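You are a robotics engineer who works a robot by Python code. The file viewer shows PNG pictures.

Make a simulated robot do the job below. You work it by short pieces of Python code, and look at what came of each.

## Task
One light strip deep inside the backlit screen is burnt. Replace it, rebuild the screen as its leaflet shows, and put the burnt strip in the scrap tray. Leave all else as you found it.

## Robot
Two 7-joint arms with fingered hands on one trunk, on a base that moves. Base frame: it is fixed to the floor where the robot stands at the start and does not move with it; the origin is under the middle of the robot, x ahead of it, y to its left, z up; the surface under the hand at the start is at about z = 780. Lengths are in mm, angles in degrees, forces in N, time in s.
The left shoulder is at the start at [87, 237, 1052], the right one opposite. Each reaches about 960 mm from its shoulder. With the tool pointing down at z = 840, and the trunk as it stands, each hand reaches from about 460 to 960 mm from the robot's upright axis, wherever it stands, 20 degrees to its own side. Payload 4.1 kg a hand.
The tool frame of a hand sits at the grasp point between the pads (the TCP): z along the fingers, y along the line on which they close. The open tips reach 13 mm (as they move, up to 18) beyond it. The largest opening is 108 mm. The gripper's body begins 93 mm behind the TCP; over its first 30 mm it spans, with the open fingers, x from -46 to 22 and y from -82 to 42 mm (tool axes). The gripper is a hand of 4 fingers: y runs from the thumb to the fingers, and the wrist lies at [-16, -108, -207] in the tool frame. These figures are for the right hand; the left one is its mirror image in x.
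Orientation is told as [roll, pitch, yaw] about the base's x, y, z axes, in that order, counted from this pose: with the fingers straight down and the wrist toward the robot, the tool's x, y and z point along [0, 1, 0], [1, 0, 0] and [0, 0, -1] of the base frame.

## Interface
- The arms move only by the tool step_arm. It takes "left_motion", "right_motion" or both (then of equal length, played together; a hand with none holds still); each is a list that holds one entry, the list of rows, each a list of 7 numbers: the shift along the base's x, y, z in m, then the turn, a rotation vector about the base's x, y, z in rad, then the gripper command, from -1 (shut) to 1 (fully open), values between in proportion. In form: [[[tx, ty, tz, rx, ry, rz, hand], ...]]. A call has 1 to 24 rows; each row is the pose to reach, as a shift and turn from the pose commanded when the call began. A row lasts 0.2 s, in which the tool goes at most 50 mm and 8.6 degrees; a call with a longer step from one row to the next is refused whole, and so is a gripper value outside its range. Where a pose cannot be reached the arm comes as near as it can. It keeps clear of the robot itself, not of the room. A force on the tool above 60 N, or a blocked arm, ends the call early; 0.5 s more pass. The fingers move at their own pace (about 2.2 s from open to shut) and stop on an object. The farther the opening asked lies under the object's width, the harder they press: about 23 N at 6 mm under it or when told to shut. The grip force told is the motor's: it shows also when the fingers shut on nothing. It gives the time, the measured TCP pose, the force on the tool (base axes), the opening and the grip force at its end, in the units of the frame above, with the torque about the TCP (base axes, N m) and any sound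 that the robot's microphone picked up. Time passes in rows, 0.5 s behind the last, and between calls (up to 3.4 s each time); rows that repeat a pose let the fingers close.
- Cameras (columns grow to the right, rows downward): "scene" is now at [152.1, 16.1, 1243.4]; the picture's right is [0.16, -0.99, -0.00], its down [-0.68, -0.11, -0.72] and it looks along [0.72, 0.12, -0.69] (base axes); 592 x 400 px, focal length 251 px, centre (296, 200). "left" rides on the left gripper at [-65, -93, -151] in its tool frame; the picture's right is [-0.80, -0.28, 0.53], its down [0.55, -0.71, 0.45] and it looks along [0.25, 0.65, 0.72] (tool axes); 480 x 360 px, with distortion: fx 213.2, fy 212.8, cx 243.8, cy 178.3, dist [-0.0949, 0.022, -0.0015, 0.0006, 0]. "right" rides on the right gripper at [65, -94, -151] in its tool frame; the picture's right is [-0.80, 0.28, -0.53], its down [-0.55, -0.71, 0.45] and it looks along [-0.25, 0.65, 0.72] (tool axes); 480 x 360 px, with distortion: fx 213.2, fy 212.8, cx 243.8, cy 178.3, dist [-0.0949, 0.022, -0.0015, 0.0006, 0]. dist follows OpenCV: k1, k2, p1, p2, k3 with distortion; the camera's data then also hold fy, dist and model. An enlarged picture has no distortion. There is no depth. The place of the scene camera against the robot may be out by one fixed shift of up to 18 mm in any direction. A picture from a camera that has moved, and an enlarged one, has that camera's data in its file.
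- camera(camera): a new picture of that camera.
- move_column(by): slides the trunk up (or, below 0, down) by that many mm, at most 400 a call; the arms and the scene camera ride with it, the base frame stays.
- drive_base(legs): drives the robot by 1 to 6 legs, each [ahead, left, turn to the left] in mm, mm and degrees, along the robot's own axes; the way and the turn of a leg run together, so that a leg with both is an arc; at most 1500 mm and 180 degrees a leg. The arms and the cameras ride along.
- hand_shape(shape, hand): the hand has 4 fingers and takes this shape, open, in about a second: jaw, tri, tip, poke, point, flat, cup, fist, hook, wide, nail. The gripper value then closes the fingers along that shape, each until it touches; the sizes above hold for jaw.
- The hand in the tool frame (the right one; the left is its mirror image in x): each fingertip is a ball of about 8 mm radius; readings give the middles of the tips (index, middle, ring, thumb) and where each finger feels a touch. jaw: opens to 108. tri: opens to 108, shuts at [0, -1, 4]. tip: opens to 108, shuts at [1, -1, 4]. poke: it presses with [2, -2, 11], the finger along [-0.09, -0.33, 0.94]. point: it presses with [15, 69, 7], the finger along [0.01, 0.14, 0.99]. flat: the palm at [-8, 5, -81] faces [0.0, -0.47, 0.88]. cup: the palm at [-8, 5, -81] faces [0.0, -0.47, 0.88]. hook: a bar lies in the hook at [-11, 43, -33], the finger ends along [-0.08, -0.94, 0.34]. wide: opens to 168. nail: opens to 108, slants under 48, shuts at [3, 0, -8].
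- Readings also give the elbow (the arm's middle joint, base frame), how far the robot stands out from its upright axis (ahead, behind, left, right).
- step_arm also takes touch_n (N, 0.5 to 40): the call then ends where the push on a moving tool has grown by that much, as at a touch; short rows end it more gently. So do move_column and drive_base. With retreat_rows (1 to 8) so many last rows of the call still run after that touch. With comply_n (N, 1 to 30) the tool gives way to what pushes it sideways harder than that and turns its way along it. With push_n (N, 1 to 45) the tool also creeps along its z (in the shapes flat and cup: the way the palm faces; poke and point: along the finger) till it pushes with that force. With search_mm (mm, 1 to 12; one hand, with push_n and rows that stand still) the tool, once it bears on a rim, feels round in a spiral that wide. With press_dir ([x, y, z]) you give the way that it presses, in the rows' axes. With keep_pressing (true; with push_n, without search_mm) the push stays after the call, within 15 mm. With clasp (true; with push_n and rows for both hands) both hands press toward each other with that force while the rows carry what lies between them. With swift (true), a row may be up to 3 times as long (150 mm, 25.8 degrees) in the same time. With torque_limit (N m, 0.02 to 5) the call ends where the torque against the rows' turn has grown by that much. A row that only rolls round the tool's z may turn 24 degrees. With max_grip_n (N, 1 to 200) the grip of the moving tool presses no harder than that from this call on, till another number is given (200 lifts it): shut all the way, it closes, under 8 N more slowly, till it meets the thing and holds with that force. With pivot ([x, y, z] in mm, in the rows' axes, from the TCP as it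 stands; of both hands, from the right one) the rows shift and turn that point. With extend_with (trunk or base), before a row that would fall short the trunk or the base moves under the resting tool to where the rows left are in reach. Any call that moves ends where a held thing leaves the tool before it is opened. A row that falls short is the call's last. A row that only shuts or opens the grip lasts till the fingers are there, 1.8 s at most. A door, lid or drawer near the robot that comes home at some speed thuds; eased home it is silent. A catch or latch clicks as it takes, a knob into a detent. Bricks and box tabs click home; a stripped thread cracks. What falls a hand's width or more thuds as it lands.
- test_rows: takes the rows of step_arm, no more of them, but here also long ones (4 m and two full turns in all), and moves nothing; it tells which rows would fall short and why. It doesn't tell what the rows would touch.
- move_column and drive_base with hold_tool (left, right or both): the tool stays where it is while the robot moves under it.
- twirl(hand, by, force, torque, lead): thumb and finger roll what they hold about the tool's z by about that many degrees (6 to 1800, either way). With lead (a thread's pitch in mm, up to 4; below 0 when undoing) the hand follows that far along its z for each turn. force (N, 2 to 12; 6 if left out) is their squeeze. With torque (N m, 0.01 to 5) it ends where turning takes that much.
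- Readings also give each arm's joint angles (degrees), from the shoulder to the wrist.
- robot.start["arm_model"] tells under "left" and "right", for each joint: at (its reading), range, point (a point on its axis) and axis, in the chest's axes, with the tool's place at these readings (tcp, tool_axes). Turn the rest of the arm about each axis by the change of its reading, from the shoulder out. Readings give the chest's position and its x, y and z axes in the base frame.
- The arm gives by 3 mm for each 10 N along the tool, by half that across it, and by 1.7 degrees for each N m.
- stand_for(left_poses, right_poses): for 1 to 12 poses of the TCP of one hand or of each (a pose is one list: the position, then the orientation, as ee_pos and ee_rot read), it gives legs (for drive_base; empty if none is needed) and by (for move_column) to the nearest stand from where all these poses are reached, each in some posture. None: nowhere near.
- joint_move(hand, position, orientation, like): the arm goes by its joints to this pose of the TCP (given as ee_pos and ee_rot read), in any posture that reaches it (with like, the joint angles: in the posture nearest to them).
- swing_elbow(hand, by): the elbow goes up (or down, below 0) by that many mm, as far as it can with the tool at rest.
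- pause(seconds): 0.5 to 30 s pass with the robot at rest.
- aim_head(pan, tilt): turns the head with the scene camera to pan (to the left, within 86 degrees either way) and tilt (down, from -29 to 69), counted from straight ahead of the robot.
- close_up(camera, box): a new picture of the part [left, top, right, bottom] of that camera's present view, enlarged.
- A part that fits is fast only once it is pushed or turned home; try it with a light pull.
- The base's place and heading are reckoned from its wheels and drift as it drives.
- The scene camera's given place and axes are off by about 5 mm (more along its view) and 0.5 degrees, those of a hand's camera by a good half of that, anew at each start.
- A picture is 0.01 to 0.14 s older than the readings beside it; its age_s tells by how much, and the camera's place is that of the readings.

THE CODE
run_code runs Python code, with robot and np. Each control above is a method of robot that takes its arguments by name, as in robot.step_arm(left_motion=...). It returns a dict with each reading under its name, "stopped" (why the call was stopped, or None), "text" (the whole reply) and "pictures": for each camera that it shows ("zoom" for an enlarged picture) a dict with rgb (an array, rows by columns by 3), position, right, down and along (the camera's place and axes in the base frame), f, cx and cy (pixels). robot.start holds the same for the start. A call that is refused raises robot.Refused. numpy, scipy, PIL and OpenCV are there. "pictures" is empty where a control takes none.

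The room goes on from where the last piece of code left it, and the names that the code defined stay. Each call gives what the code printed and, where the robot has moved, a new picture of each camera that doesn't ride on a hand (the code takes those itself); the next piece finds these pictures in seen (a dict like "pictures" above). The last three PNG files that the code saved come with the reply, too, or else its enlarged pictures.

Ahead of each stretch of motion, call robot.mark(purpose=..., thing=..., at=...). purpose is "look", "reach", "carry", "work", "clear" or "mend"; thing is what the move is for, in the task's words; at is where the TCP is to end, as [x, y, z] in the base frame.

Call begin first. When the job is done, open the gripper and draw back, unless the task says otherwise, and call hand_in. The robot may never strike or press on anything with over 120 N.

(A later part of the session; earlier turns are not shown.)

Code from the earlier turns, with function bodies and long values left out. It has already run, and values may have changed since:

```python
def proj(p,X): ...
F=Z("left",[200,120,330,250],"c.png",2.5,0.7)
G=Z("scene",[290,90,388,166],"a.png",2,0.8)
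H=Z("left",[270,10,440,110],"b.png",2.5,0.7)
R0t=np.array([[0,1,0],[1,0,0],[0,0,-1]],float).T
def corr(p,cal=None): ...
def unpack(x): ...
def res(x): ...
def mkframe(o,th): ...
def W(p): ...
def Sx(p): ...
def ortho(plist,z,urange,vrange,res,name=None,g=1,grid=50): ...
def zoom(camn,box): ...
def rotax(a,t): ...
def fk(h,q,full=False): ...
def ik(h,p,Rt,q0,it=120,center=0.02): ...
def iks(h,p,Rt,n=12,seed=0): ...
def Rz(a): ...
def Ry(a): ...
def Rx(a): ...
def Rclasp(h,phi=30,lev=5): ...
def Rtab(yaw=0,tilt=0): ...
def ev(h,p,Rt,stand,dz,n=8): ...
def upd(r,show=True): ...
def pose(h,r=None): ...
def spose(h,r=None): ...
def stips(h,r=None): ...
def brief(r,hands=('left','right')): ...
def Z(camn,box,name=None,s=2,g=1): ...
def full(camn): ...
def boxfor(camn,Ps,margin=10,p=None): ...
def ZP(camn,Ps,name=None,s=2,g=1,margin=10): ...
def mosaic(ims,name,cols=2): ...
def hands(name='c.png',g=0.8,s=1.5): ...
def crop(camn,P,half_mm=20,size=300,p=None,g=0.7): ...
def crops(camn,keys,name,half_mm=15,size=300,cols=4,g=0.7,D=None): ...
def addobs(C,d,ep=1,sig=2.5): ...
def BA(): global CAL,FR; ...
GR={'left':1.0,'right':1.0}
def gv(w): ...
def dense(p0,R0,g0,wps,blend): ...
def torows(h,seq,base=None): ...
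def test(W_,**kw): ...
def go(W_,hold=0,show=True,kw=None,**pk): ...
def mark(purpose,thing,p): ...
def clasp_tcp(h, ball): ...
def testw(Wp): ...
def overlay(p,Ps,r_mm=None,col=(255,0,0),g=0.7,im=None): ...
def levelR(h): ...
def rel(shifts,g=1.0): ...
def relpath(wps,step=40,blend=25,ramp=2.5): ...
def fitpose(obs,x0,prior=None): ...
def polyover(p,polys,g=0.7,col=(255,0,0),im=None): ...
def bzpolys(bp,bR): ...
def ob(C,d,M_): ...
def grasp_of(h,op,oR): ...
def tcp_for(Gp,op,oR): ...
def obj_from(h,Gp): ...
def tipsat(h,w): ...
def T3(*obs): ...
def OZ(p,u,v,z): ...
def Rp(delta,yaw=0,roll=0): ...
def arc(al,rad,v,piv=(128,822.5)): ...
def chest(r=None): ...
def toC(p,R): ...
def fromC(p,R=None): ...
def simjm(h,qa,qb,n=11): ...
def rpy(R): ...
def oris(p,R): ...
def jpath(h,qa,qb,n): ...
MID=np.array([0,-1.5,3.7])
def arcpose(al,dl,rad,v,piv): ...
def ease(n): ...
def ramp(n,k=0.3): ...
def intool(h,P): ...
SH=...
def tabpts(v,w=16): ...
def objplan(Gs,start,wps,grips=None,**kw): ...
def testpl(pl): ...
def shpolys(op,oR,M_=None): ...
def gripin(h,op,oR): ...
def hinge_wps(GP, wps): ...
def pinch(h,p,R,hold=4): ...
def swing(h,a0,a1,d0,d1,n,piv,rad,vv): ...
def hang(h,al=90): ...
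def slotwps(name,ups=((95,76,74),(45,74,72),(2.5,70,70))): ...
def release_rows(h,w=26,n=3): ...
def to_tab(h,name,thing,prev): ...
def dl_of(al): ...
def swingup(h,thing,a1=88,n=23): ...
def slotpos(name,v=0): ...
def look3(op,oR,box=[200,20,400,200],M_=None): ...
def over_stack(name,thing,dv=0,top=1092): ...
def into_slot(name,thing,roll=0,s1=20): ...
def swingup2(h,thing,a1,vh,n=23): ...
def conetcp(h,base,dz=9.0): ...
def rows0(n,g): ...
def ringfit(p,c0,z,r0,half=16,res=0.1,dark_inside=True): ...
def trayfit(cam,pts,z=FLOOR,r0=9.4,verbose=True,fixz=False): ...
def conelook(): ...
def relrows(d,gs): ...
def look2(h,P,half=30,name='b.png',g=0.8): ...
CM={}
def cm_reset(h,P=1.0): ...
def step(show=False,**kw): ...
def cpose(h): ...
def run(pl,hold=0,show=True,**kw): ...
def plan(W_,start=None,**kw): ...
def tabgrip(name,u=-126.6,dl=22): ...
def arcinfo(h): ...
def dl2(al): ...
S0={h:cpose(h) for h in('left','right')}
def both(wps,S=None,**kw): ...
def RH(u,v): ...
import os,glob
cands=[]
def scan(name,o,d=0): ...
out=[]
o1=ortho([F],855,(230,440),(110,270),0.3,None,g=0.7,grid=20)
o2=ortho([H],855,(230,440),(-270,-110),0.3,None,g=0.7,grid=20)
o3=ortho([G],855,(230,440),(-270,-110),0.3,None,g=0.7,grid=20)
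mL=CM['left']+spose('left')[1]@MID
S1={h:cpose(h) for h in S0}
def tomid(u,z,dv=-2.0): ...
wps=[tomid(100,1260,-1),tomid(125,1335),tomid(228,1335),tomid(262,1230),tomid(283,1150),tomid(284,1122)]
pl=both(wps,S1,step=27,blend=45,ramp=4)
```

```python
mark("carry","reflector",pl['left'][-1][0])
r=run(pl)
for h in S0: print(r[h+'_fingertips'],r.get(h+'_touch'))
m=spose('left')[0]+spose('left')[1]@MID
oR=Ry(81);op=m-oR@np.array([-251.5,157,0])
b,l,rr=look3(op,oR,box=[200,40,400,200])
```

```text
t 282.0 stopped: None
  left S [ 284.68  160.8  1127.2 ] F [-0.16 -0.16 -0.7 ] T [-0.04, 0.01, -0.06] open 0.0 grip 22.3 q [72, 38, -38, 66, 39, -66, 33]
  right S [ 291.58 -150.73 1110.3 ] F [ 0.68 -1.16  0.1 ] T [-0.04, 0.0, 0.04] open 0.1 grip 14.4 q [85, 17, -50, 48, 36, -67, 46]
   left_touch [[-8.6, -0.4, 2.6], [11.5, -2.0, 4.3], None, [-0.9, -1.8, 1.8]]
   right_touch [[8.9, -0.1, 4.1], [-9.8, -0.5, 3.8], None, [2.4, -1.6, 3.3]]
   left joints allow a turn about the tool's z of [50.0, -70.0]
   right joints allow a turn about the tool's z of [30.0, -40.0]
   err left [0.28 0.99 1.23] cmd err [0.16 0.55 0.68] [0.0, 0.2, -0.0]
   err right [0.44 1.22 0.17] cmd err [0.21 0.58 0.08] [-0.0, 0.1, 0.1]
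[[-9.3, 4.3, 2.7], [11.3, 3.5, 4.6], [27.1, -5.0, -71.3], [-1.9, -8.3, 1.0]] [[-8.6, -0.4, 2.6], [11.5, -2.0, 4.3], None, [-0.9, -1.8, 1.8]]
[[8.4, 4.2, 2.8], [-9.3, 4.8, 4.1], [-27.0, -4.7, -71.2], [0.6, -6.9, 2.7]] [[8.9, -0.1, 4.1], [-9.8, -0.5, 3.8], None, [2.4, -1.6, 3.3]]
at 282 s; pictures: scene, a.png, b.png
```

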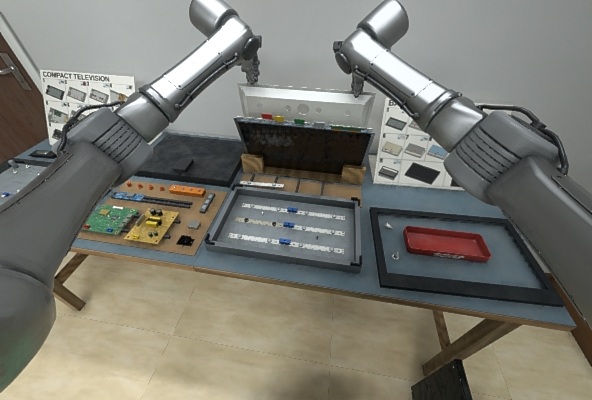

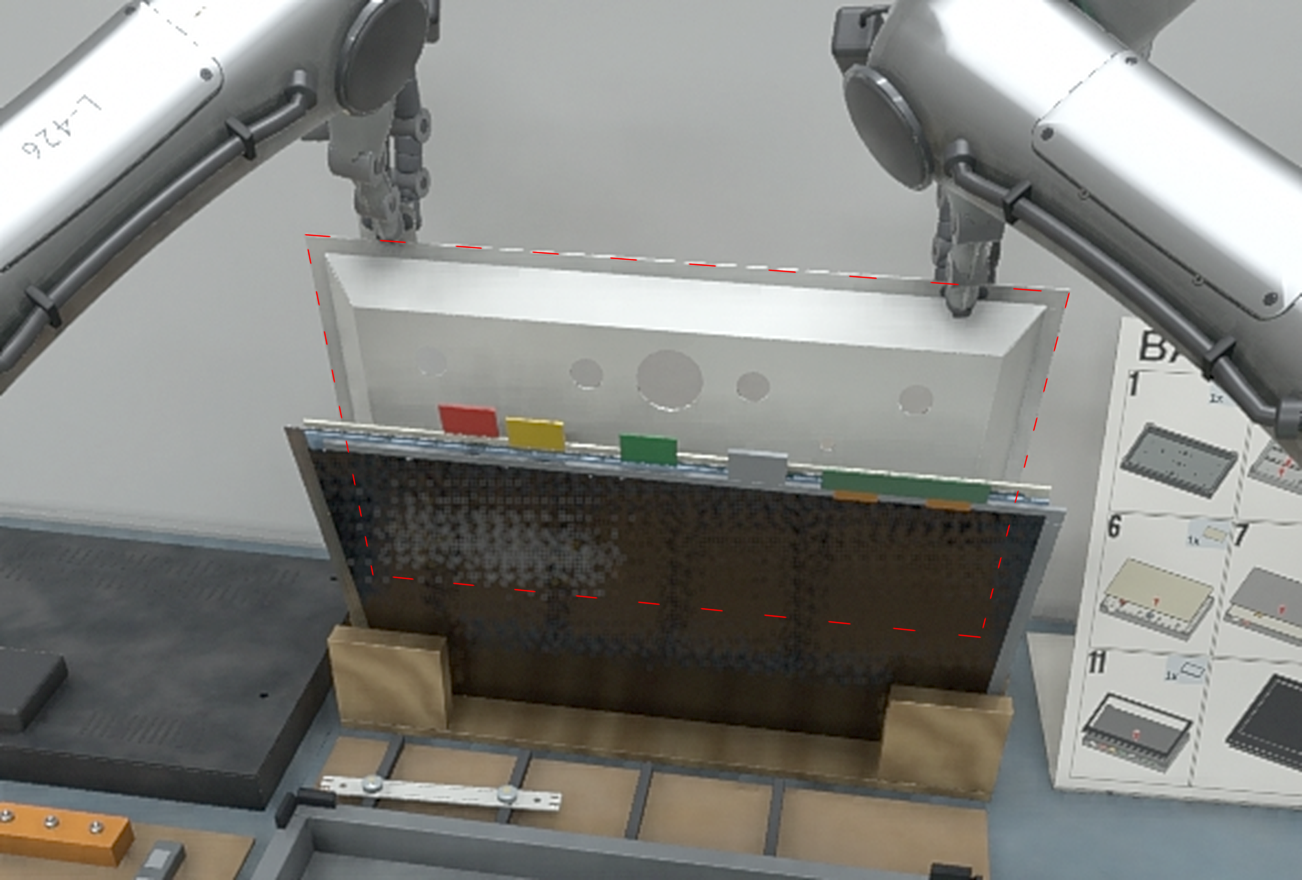

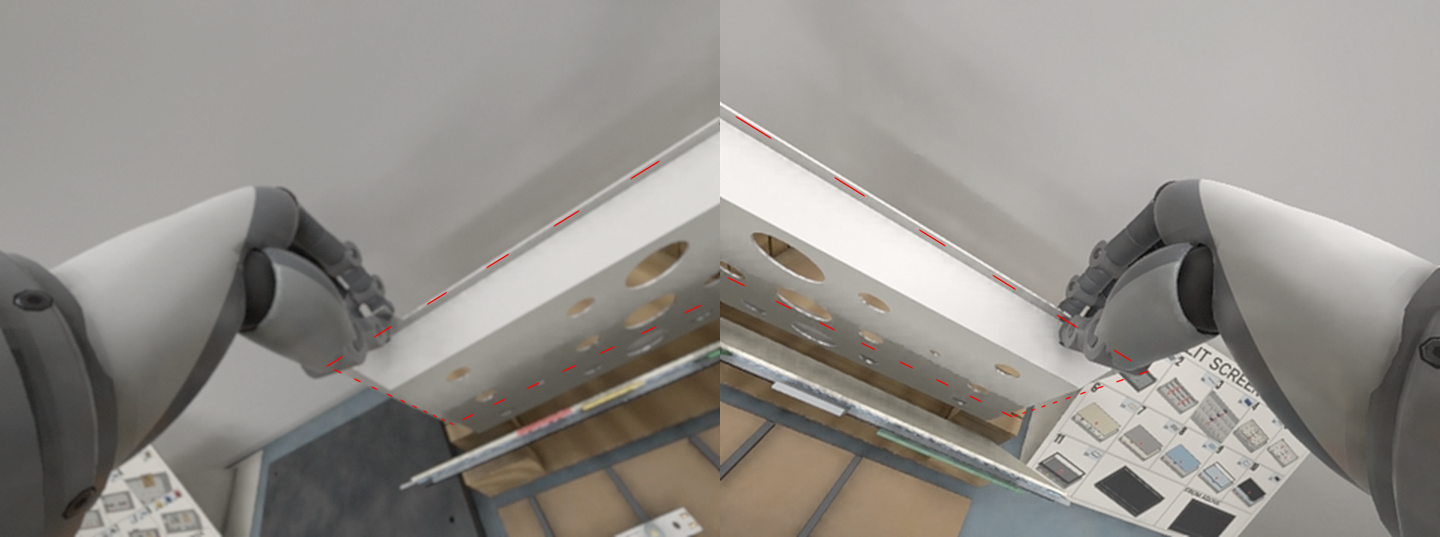

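```python
obs=[(SH['TL'],b,307,237),(SH['TR'],b,1069,289),(RH(-57,0),b,669,380),(RH(-57,-137),b,915,400),(RH(-57,47),b,586,374)]
for (u,v),px in (((-57,137),(458,374)),((8,137),(485,395)),((-57,47),(580,307)),((8,47),(588,344)),((-57,0),(657,263))): obs.append((RH(u,v),l,*px))
for (u,v),px in (((-57,-137),(1007,369)),((8,-137),(980,387)),((-57,-47),(873,301)),((8,-47),(870,335)),((-57,0),(789,256))): obs.append((RH(u,v),rr,px[0]-720,px[1]))
op,oR=fitpose(obs,[323,3,875,0,81,0])
for k in SH: print(k,op+oR@SH[k])
print([gripin(h,op,oR) for h in S0])
ims=[]
for c,P in (('left',[315,195,865]),('right',[315,-190,865])):
    o=crop(c,np.array(P),55,640);ims.append(polyover(o,shpolys(op,oR)+[[[313,P[1]-45,855],[313,P[1]+35,855]],[[334,P[1]-45,855],[334,P[1]+35,855]]],g=0.6))
mosaic(ims,'b.png')
```

```text
fit [328.26, 4.28, 875.51, -0.73, 80.59, 0.9] res [-2.3, -3.0, -0.5, -1.9, -0.0, -0.1, 0.7, -1.0, 0.2, -0.6, -1.3, 1.6, -0.8, 1.4, -1.9, 1.9, -2.3, 0.0, -3.7, 4.6, 1.9, 2.5, 0.7, 1.9, 3.0, 2.8, 2.6, 2.3, 1.9, 4.5]
TL [ 285.1   210.93 1112.84]
TR [ 292.83 -203.99 1112.7 ]
BL [324.4  211.75 875.58]
BR [ 332.13 -203.18  875.44]
[array([-251.05,  157.39,   -0.04]), array([-234.39, -154.22,   -1.97])]
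at 282 s; pictures: b.png
```

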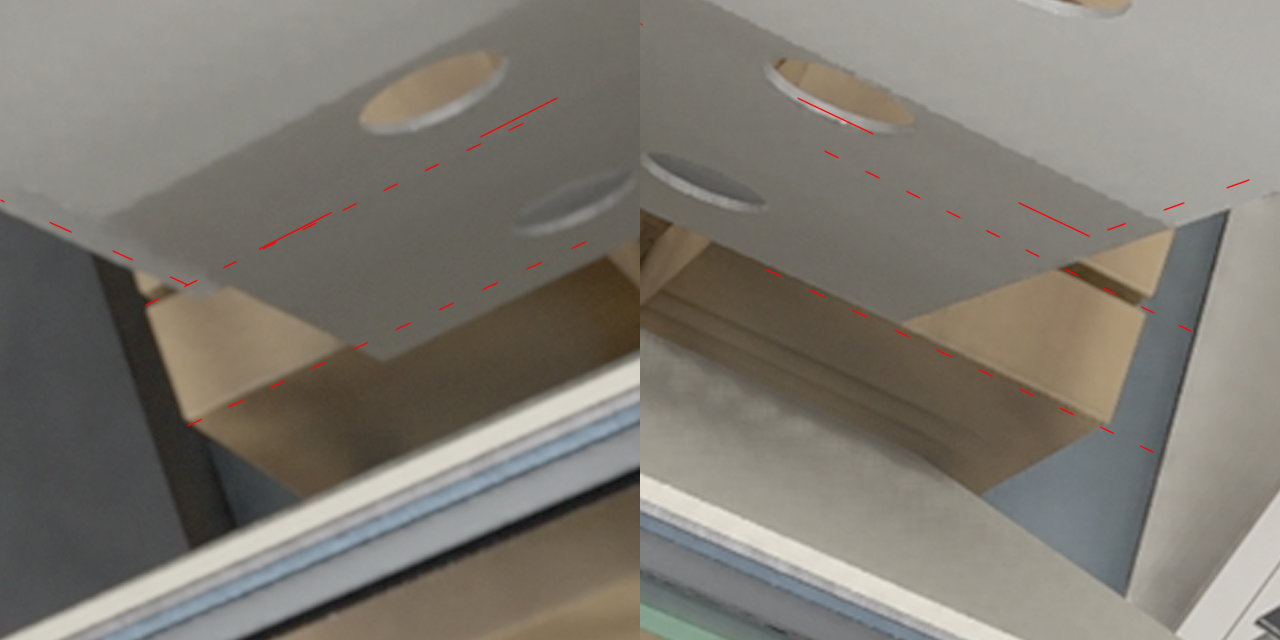

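```python
S2={h:cpose(h) for h in S0};dd={'left':np.array([1,-1.0,0]),'right':np.array([-5.5,-1.0,0])}
pl={h:[(S2[h][0]+dd[h]*s+[0,0,-z],S2[h][1],-1.0) for s,z in ((0.3,2),(0.7,6),(1,10),(1,14),(1,17),(1,19.5),(1,21.5))] for h in S2}
r=run(pl,touch_n=2.2)
for h in S0: print(r[h+'_fingertips'],r.get(h+'_touch'))
ims=[]
for c,P in (('left',[315,195,865]),('right',[315,-190,865])):
    o=crop(c,np.array(P),55,640);ims.append(polyover(o,[[[313,P[1]-45,855],[313,P[1]+35,855]],[[334,P[1]-45,855],[334,P[1]+35,855]]],g=0.6))
mosaic(ims,'b.png')
```

```text
t 283.5 stopped: stopped in row 5 (right hand): the force on the tool changed by as much as was asked; the commanded pose now lies on the row's line, as far along as the tool got
  left S [ 284.03  159.12 1116.7 ] F [ 0.21  0.98 -1.1 ] T [0.04, 0.01, -0.05] open 0.2 grip 23.0 q [71, 38, -38, 66, 39, -65, 34]
  right S [ 285.12 -153.48 1100.4 ] F [ 1.05 -0.65 -0.5 ] T [0.02, 0.04, 0.05] open 0.1 grip 13.9 q [83, 18, -50, 51, 35, -68, 48]
   left_touch [[-9.2, -0.5, 2.1], [9.1, -0.2, 4.6], None, [-1.2, -2.0, 2.2]]
   right_touch [[9.2, -0.1, 4.4], [-10.8, -0.2, 4.4], None, [1.1, -1.9, 4.2]]
   left joints allow a turn about the tool's z of [50.0, -70.0]
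   right joints allow a turn about the tool's z of [30.0, -40.0]
   stopped in row 5 (right hand) the force on the tool changed by as much as was asked; the commanded pose now lies on the row's line, as far along as the tool got
   err left [-1.52 -0.24 11.54] cmd err [-1.52 -0.24 11.54] [0.0, 0.0, 0.0]
   err right [-0.72 -1.11 11.69] cmd err [-0.72 -1.11 11.69] [-0.0, 0.1, -0.4]
[[-9.3, 4.3, 2.7], [9.3, 2.9, 4.2], [27.1, -5.0, -71.3], [-1.2, -7.1, 1.1]] [[-9.2, -0.5, 2.1], [9.1, -0.2, 4.6], None, [-1.2, -2.0, 2.2]]
[[8.4, 4.2, 2.8], [-11.7, 4.9, 3.6], [-27.0, -4.7, -71.2], [0.6, -6.9, 2.7]] [[9.2, -0.1, 4.4], [-10.8, -0.2, 4.4], None, [1.1, -1.9, 4.2]]
at 284 s; pictures: scene, b.png
```

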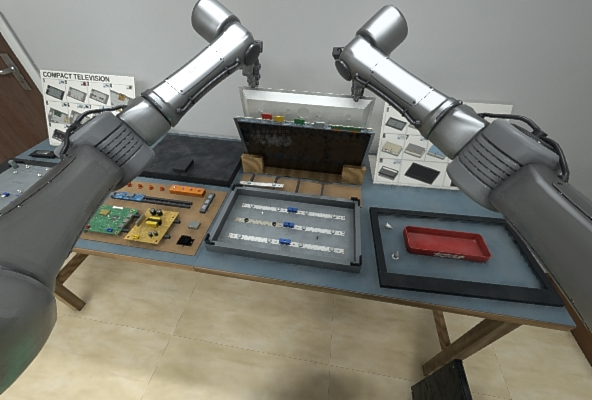

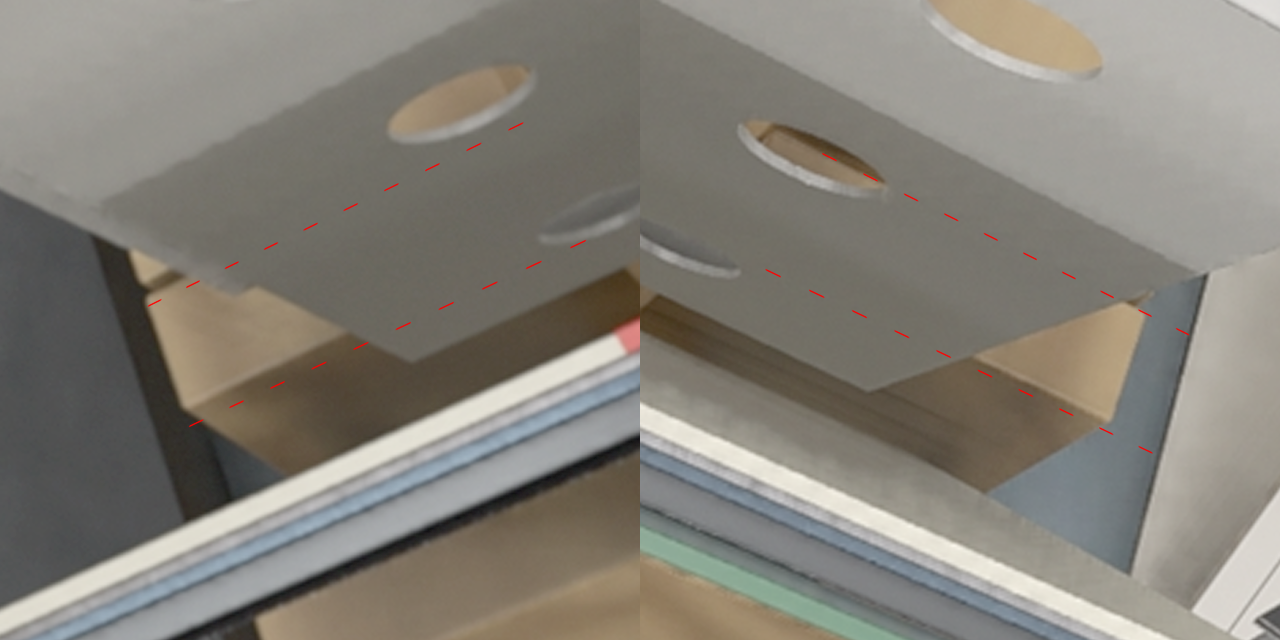

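```python
S2={h:cpose(h) for h in S0}
mLs=CM['left']+spose('left')[1]@MID;LE=np.array([324.5,0,855.2])
RADS={'left':251.0,'right':234.4}
pl={}
for h in S2:
    p,R=S2[h];m=p+R@MID
    al0=np.degrees(np.arccos((LE[0]-m[0])/RADS[h]));land=arc(al0,RADS[h],m[1],(LE[0],LE[2]));print(h,al0,land-m)
    seq=[(m+(land-m)*s-R@MID,R,-1.0) for s in (0.2,0.55,0.85,1,1)]
    seq+=[(arc(al0+(71-al0)*s,RADS[h],m[1],(LE[0],LE[2]))-R@MID,R,-1.0) for s in ramp(8,0.3)]
    pl[h]=seq
mark("carry","reflector",pl['left'][-1][0])
r=run(pl)
for h in S0: print(r[h+'_fingertips'],r.get(h+'_touch'))
oR=Ry(71);op=np.array([324.5,3,855.2])
b,l,rr=look3(op,oR,box=[200,40,400,200])
```

```text
left 80.62720598334997 [-0.    0.   -9.88]
right 80.15514929840677 [  0.     0.   -10.32]
t 286.6 stopped: None
  left S [ 244.33  160.14 1096.  ] F [-0.02  1.9  -0.5 ] T [0.03, -0.05, -0.02] open 0.1 grip 22.8 q [64, 41, -36, 79, 36, -70, 39]
  right S [ 247.72 -154.14 1081.8 ] F [ 0.2  -1.33  1.4 ] T [0.0, -0.03, 0.07] open 0.1 grip 13.5 q [76, 21, -48, 66, 30, -75, 53]
   left_touch [[-9.9, -1.3, 2.6], [6.8, -1.0, 4.1], None, [-1.3, -1.5, 1.0]]
   right_touch [[9.2, -0.2, 5.2], [-11.6, -1.2, 3.7], None, [0.4, -1.5, 2.5]]
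   left joints allow a turn about the tool's z of [70.0, -90.0]
   right joints allow a turn about the tool's z of [50.0, -70.0]
   err left [ 1.14  1.02 -0.5 ] cmd err [ 0.45  0.4  -0.19] [-0.0, -0.1, 0.1]
   err right [-1.17 -0.66  1.04] cmd err [-0.47 -0.26  0.41] [-0.0, -0.1, -0.0]
[[-9.8, 3.5, 3.2], [6.4, 2.5, 4.0], [27.1, -5.0, -71.3], [-1.2, -8.0, 1.7]] [[-9.9, -1.3, 2.6], [6.8, -1.0, 4.1], None, [-1.3, -1.5, 1.0]]
[[9.1, 3.9, 3.8], [-10.7, 3.5, 3.6], [-27.0, -4.7, -71.2], [1.5, -7.7, 3.0]] [[9.2, -0.2, 5.2], [-11.6, -1.2, 3.7], None, [0.4, -1.5, 2.5]]
at 287 s; pictures: scene, a.png, b.png
```

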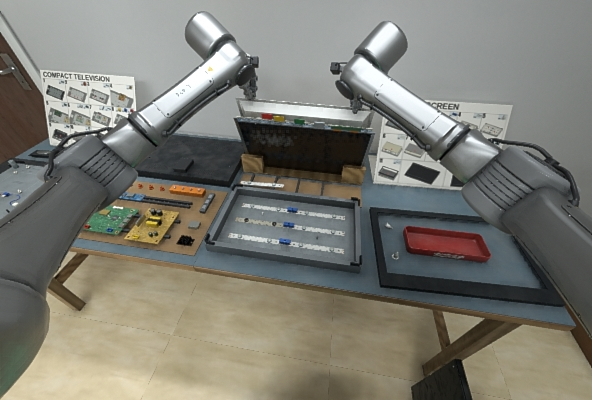

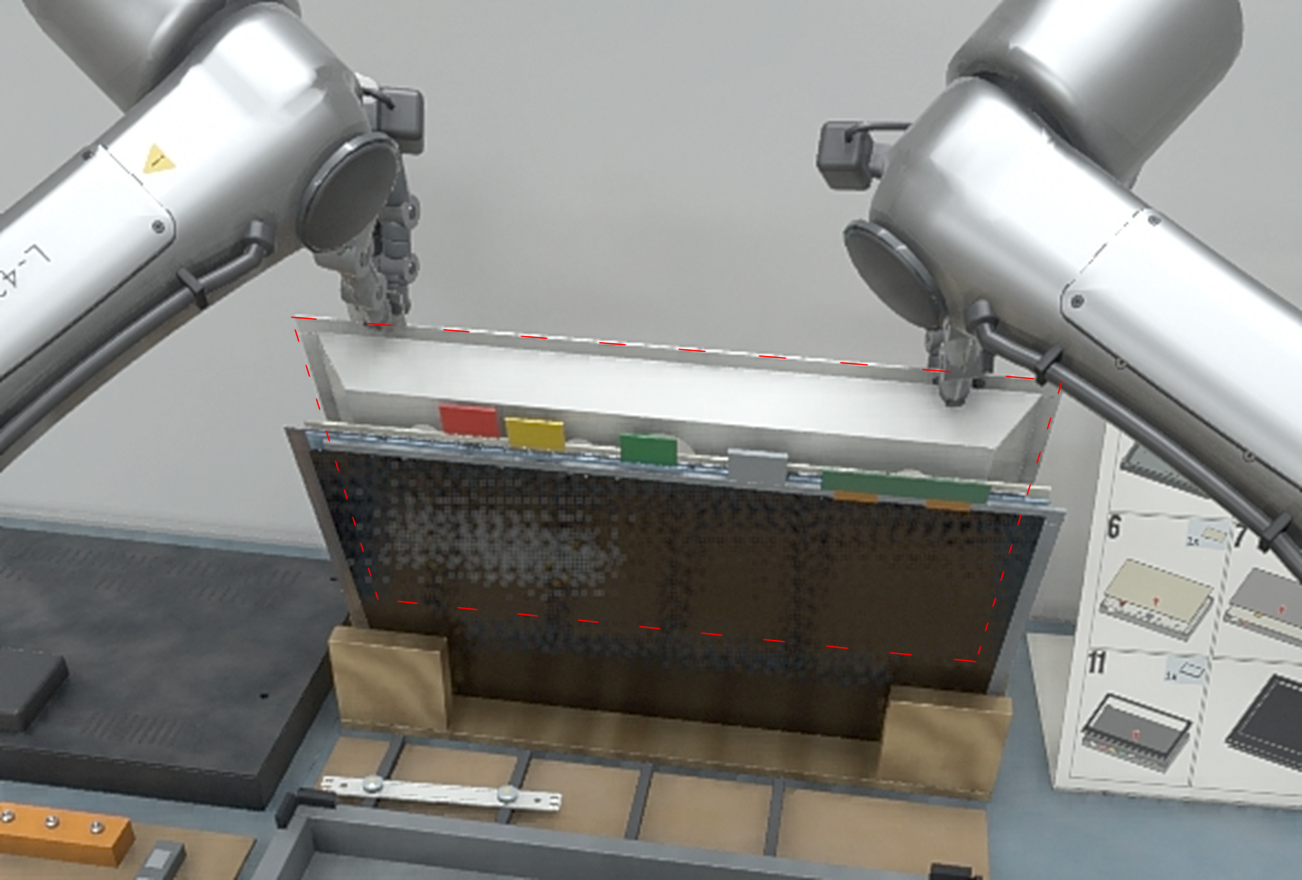

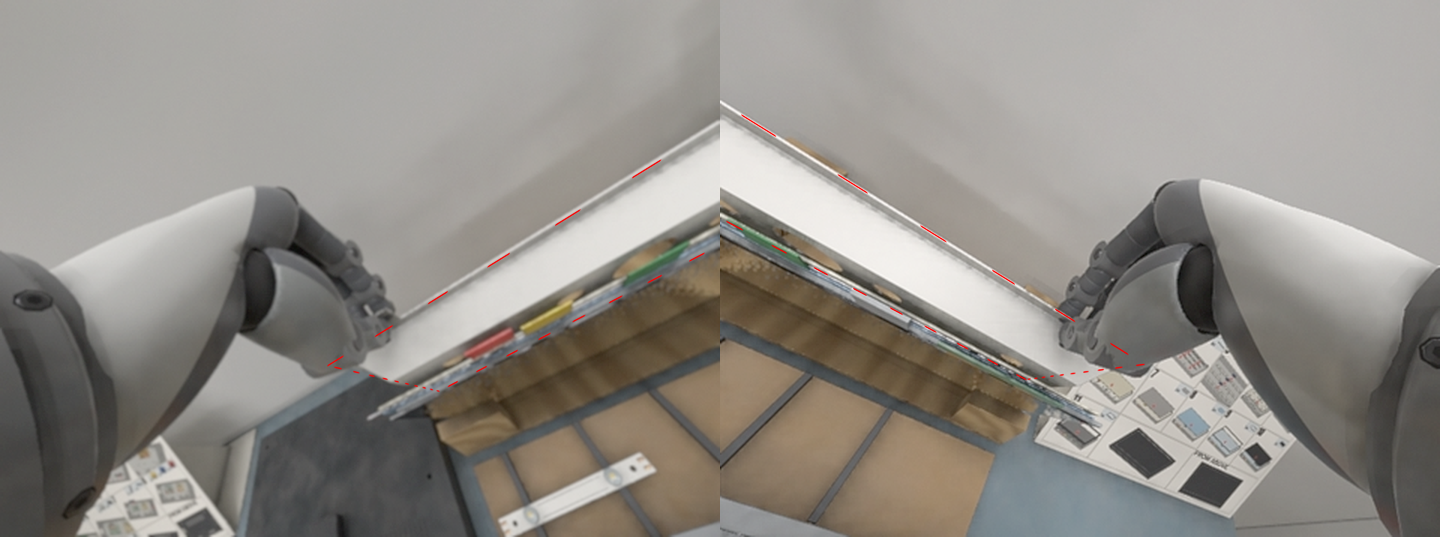

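```python
D={'red':np.array([205,110,1050.]),'yel':np.array([203,71,1046.]),'grn':np.array([201,8,1043.]),'gry':np.array([199,-50,1040.])}
Cs=crops('scene',list(D),'a.png',half_mm=25,size=400,D=D);Cl=crops('left',list(D),'b.png',half_mm=25,size=400,D=D);Cr=crops('right',list(D),'c.png',half_mm=25,size=400,D=D)
```

```text
at 287 s; pictures: a.png, b.png, c.png
```

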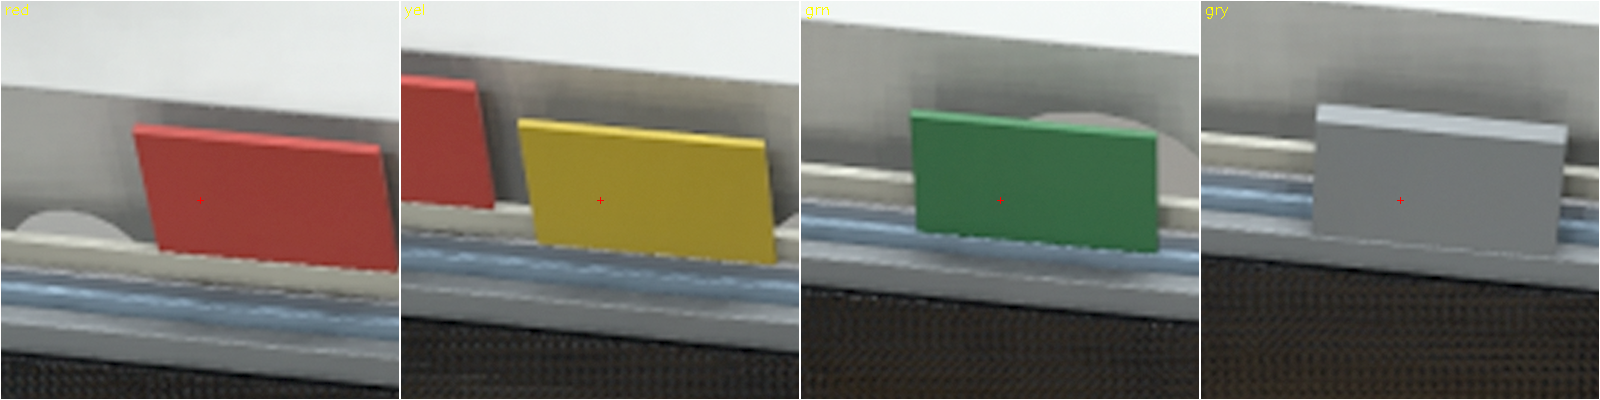

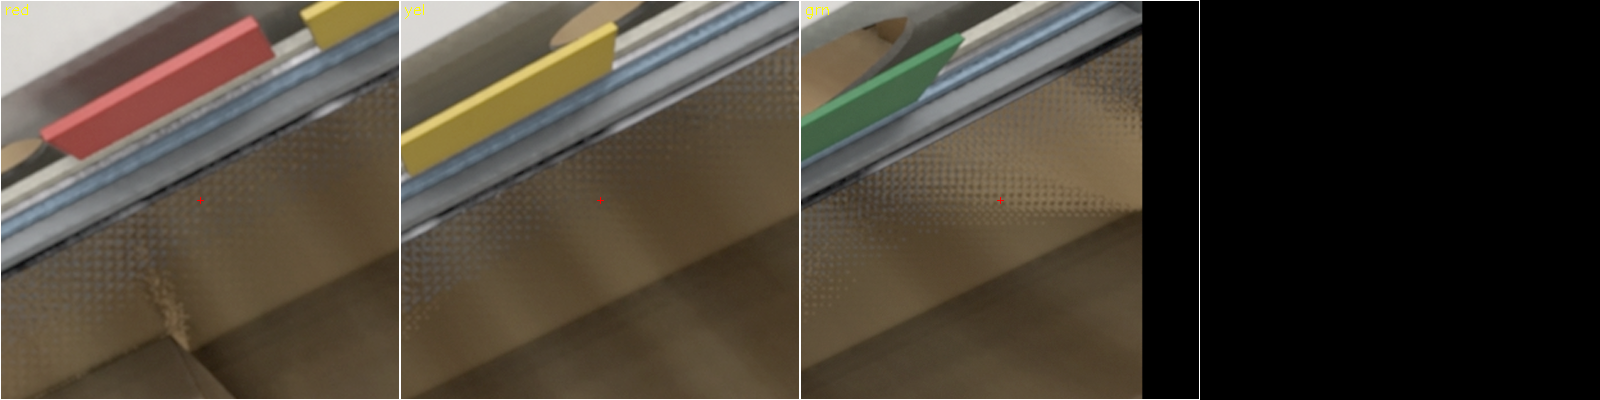

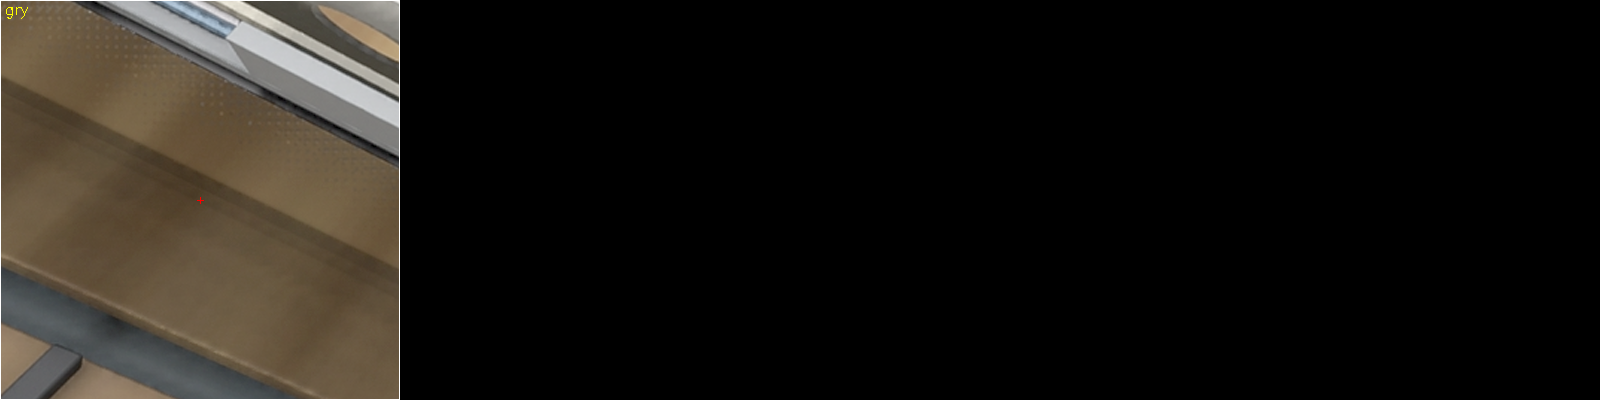

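```python
def T3o(*ob_): return T3(*[(c,u-c['off'][0],v-c['off'][1]) for c,u,v in ob_])
rl=T3o((Cs['red'],134,130),(Cl['red'],42,135));rr_=T3o((Cs['red'],379,150),(Cl['red'],254,20));print('red',rl,rr_)
print('yel',T3o((Cs['yel'],519,123),(Cl['red'],303,13)),T3o((Cs['yel'],765,144),(Cl['yel'],616,27)))
print('grn R',T3o((Cs['grn'],1157,134),(Cl['grn'],963,36)))
print('gry L',T3o((Cs['gry'],1318,112),(Cr['gry'],234,29)))
print('gap',((rl[0]+rr_[0])/2-op)@oR)
```

```text
red (array([ 223.71,  123.82, 1049.4 ]), [0.3, 0.3]) (array([ 223.54,   91.69, 1049.68]), [0.2, 0.2])
yel (array([ 223.94,   86.16, 1045.05]), [0.0, 0.0]) (array([ 223.06,   54.12, 1045.49]), [0.2, 0.2])
grn R (array([ 222.6 ,   -8.95, 1043.13]), [0.1, 0.1])
gry L (array([ 220.38,  -37.14, 1040.21]), [0.2, 0.2])
gap [-216.6   104.75  -32.11]
at 287 s; pictures: none, as the robot has not moved
```

```python
TABTIP={'diffuser':np.array([223.6,107.8,1049.5]),'grey':np.array([223.5,70.1,1045.3]),'blue':np.array([222.6,7.0,1043.1]),'frame':np.array([220.4,-53.1,1040.2])}
S2={h:cpose(h) for h in S0};pl={}
for h in S2:
    p,R=S2[h];d=np.array([-3.8,0,-1.4])*RADS[h]/251
    pl[h]=[(p+d*0.5,R,-1.0),(p+d,R,-1.0)]+[(p+d,R,gv(w)) for w in (8,16,22)]+[(p+d-R[:,2]*s,R,gv(24)) for s in (3,14,30,38)]
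REFL={h:(pl[h][1][0].copy(),pl[h][1][1]) for h in S2}
mark("clear","reflector",pl['left'][-1][0])
r=run(pl,max_grip_n=200)
oR=Ry(70);op=np.array([324.5,3,855.2])
b,l,rr=look3(op,oR,box=[200,40,400,200])
```

```text
t 290.9 stopped: None
  left S [ 231.46  159.98 1130.7 ] F [-0.25 -0.13  0.  ] T [0.02, -0.03, -0.02] open 24.2 grip 0.0 q [66, 43, -34, 82, 37, -74, 39]
  right S [ 237.3  -153.52 1115.4 ] F [-1.05  0.34 -0.8 ] T [0.0, 0.0, -0.01] open 22.3 grip 0.0 q [78, 22, -47, 69, 32, -79, 53]
   left joints allow a turn about the tool's z of [70.0, -100.0]
   right joints allow a turn about the tool's z of [60.0, -70.0]
   err left [ 2.29  0.4  -0.68] cmd err [ 0.93  0.16 -0.27] [-0.0, 0.3, 0.0]
   err right [ 0.4   0.07 -1.62] cmd err [ 0.16  0.03 -0.65] [0.0, 0.1, -0.1]
at 291 s; pictures: scene, a.png, b.png
```

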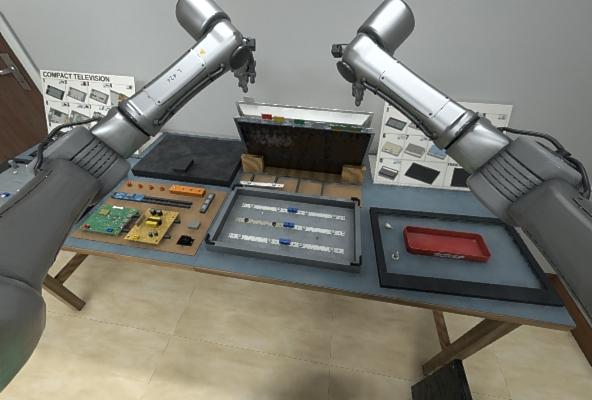

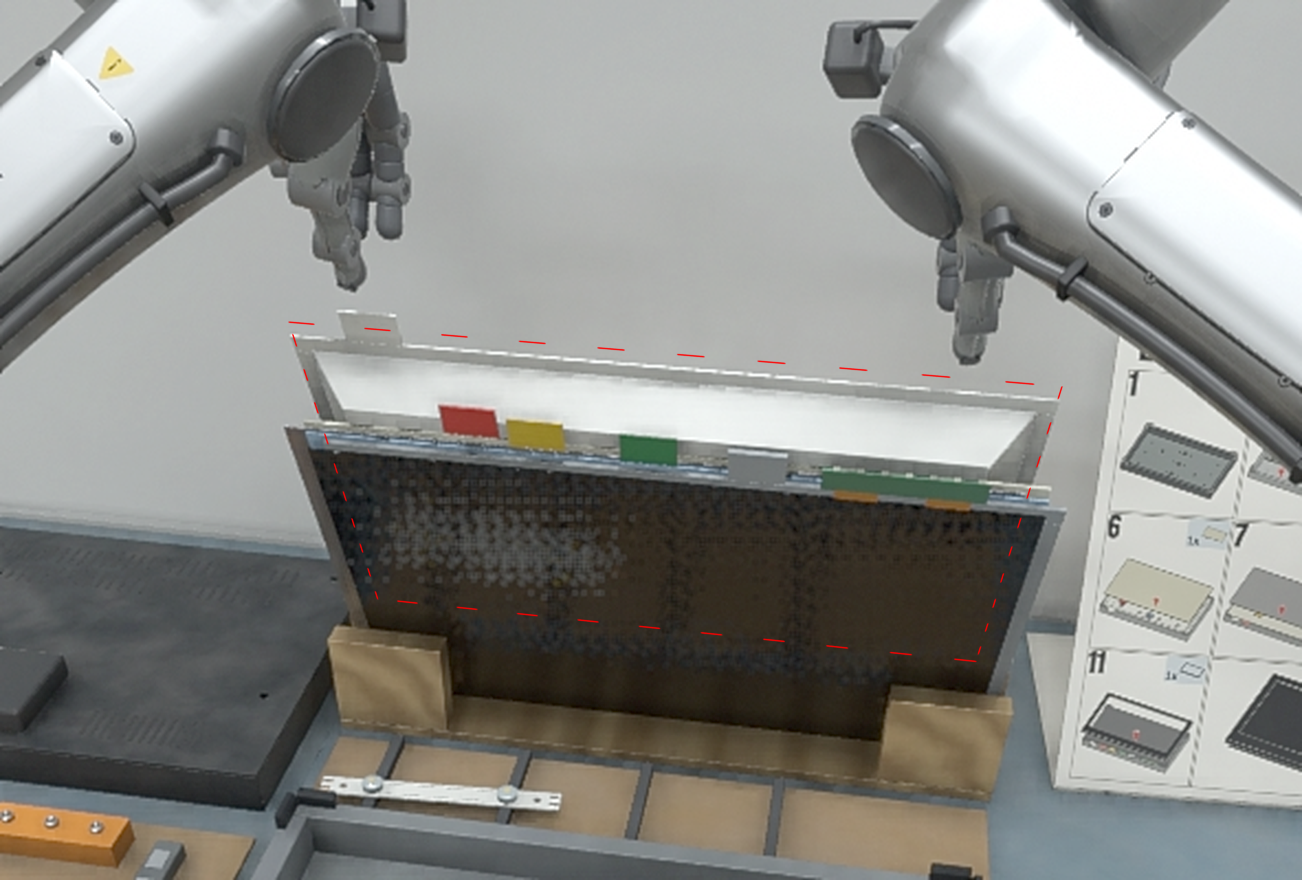

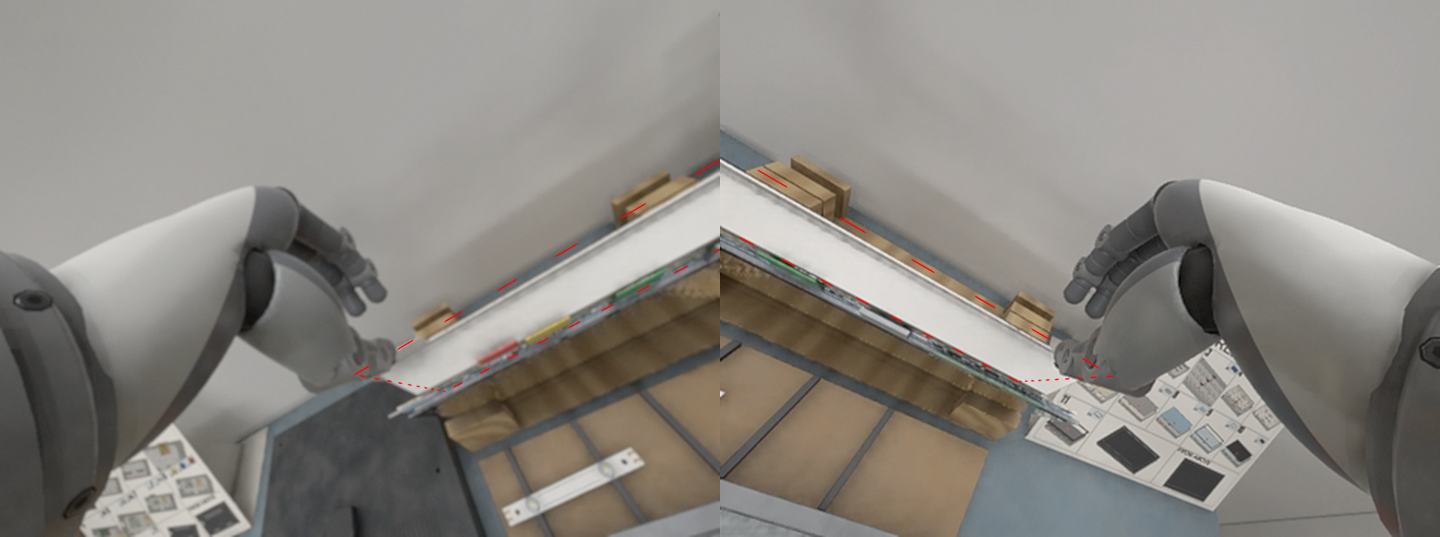

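```python
op,oR=np.array([336,3,848.]),Ry(67)
RM={'TL':SH['TL'],'TR':SH['TR'],'tabL':np.array([-261.5,176,0]),'tabR':np.array([-261.5,144,0]),'M':np.array([-240.5,-100,0]),'M2':np.array([-240.5,-135,0]),'ML':np.array([-240.5,110,0])}
D={k:op+oR@v for k,v in RM.items()}
Cs=crops('scene',['TL','tabL','tabR','TR'],'a.png',half_mm=20,size=400,D=D);Cl=crops('left',['tabR','ML'],'b.png',half_mm=20,size=400,cols=2,D=D);Cr=crops('right',['M','M2'],'c.png',half_mm=20,size=400,cols=2,D=D)
```

```text
at 291 s; pictures: a.png, b.png, c.png
```

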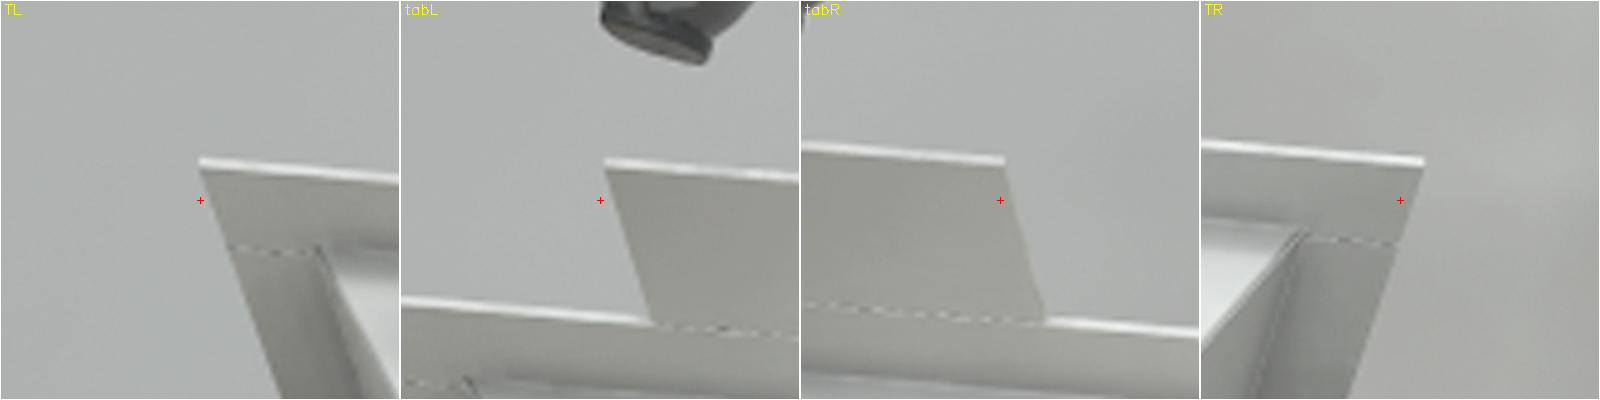

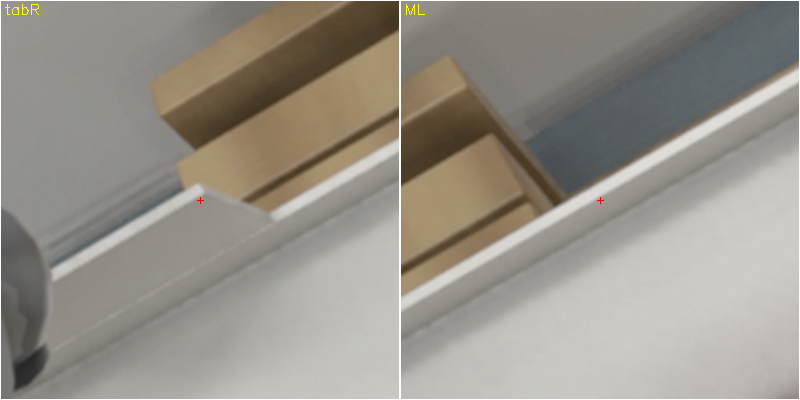

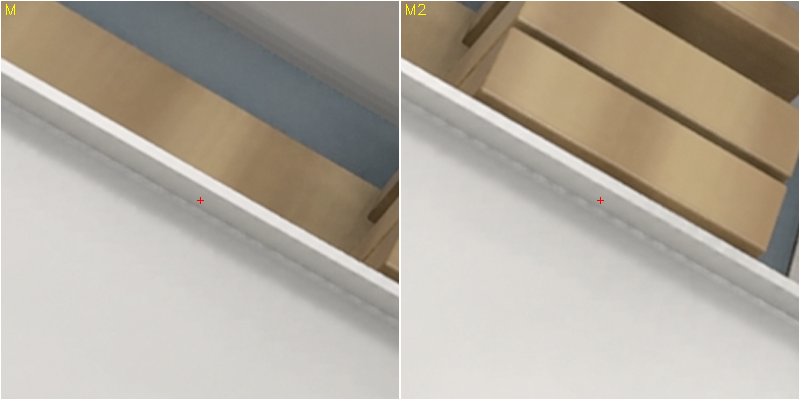

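```python
print(T3o((Cs['tabR'],1004,161),(Cl['tabR'],203,188)))
RFP=(np.array([336,1.8,853.]),Ry(66.8))
CONN=np.array([23.3,2.7,798.]);STRIP=np.array([23.2,94.8,786.3]);TFLOOR=784.7
gc=np.array([23.8,2.9,799.2])
mark("reach","middle connector",gc)
r=robot.hand_shape(shape='nail',hand='left');upd(r,False);GR['left']=1.0;print(r['left_fingertips'],r['left_opening'])
pl_,Rl_=cpose('left');pr_,Rr_=cpose('right')
Wp={'left':[(np.array([110,180,1135.]),Rp(76),gv(70)),(np.array([30,205,960.]),Rp(86),gv(36)),(np.array([23,205,850.]),R0t,gv(27))],
    'right':[(np.array([110,-120,1125.]),Rp(78),gv(26)),(np.array([30,-10,940.]),Rp(87),gv(26)),(gc+[0,0,26],R0t,gv(26))]}
pl=plan(Wp,step=40,blend=[70,50],ramp=3);ok=testpl(pl)
if ok:
    r=run(pl,hold=1);print(r['left_fingertips'],r['right_fingertips'])
    C=look2('right',CONN+[0,0,8],40);C2=look2('left',spose('left')[0]+[0,0,5],35,name='c.png')
```

```text
(array([ 230.29,  144.76, 1094.12]), [0.2, 0.2])
[[-0.6, 60.8, 3.2], [10.2, -5.1, -46.8], [26.7, -7.5, -59.8], [6.9, -60.5, 1.7]] 99.9
15 rows: every row is in reach
t 296.1 stopped: None
  left S [ 23.48 202.51 850.7 ] F [-1.01  0.12  0.6 ] T [0.01, -0.0, -0.02] open 26.8 grip 0.0 q [28, 51, -34, 112, 31, -74, 49]
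  right S [ 24.81   5.09 823.9 ] F [ 0.45 -0.25 -0.3 ] T [0.01, 0.01, -0.01] open 24.6 grip 0.0 q [57, 9, -68, 85, 19, -87, 81]
   left joints allow a turn about the tool's z of [210.0, -40.0]
   right joints allow a turn about the tool's z of [40.0, -130.0]
   err left [ 0.48 -2.49  0.7 ] cmd err [ 0.35 -1.82  0.51] [0.2, -0.3, -0.16]
   err right [ 1.01  2.19 -1.3 ] cmd err [ 0.76  1.65 -0.98] [-0.2, -0.0, 0.14]
[[-0.8, 20.1, -7.8], [9.4, -4.0, -51.5], [26.7, -7.5, -59.8], [-0.3, -21.7, -8.5]] [[8.9, 21.0, 3.9], [-9.2, 19.4, 4.2], [-26.8, -8.2, -60.0], [-0.6, -21.0, 2.7]]
at 296 s; pictures: scene, b.png, c.png
```

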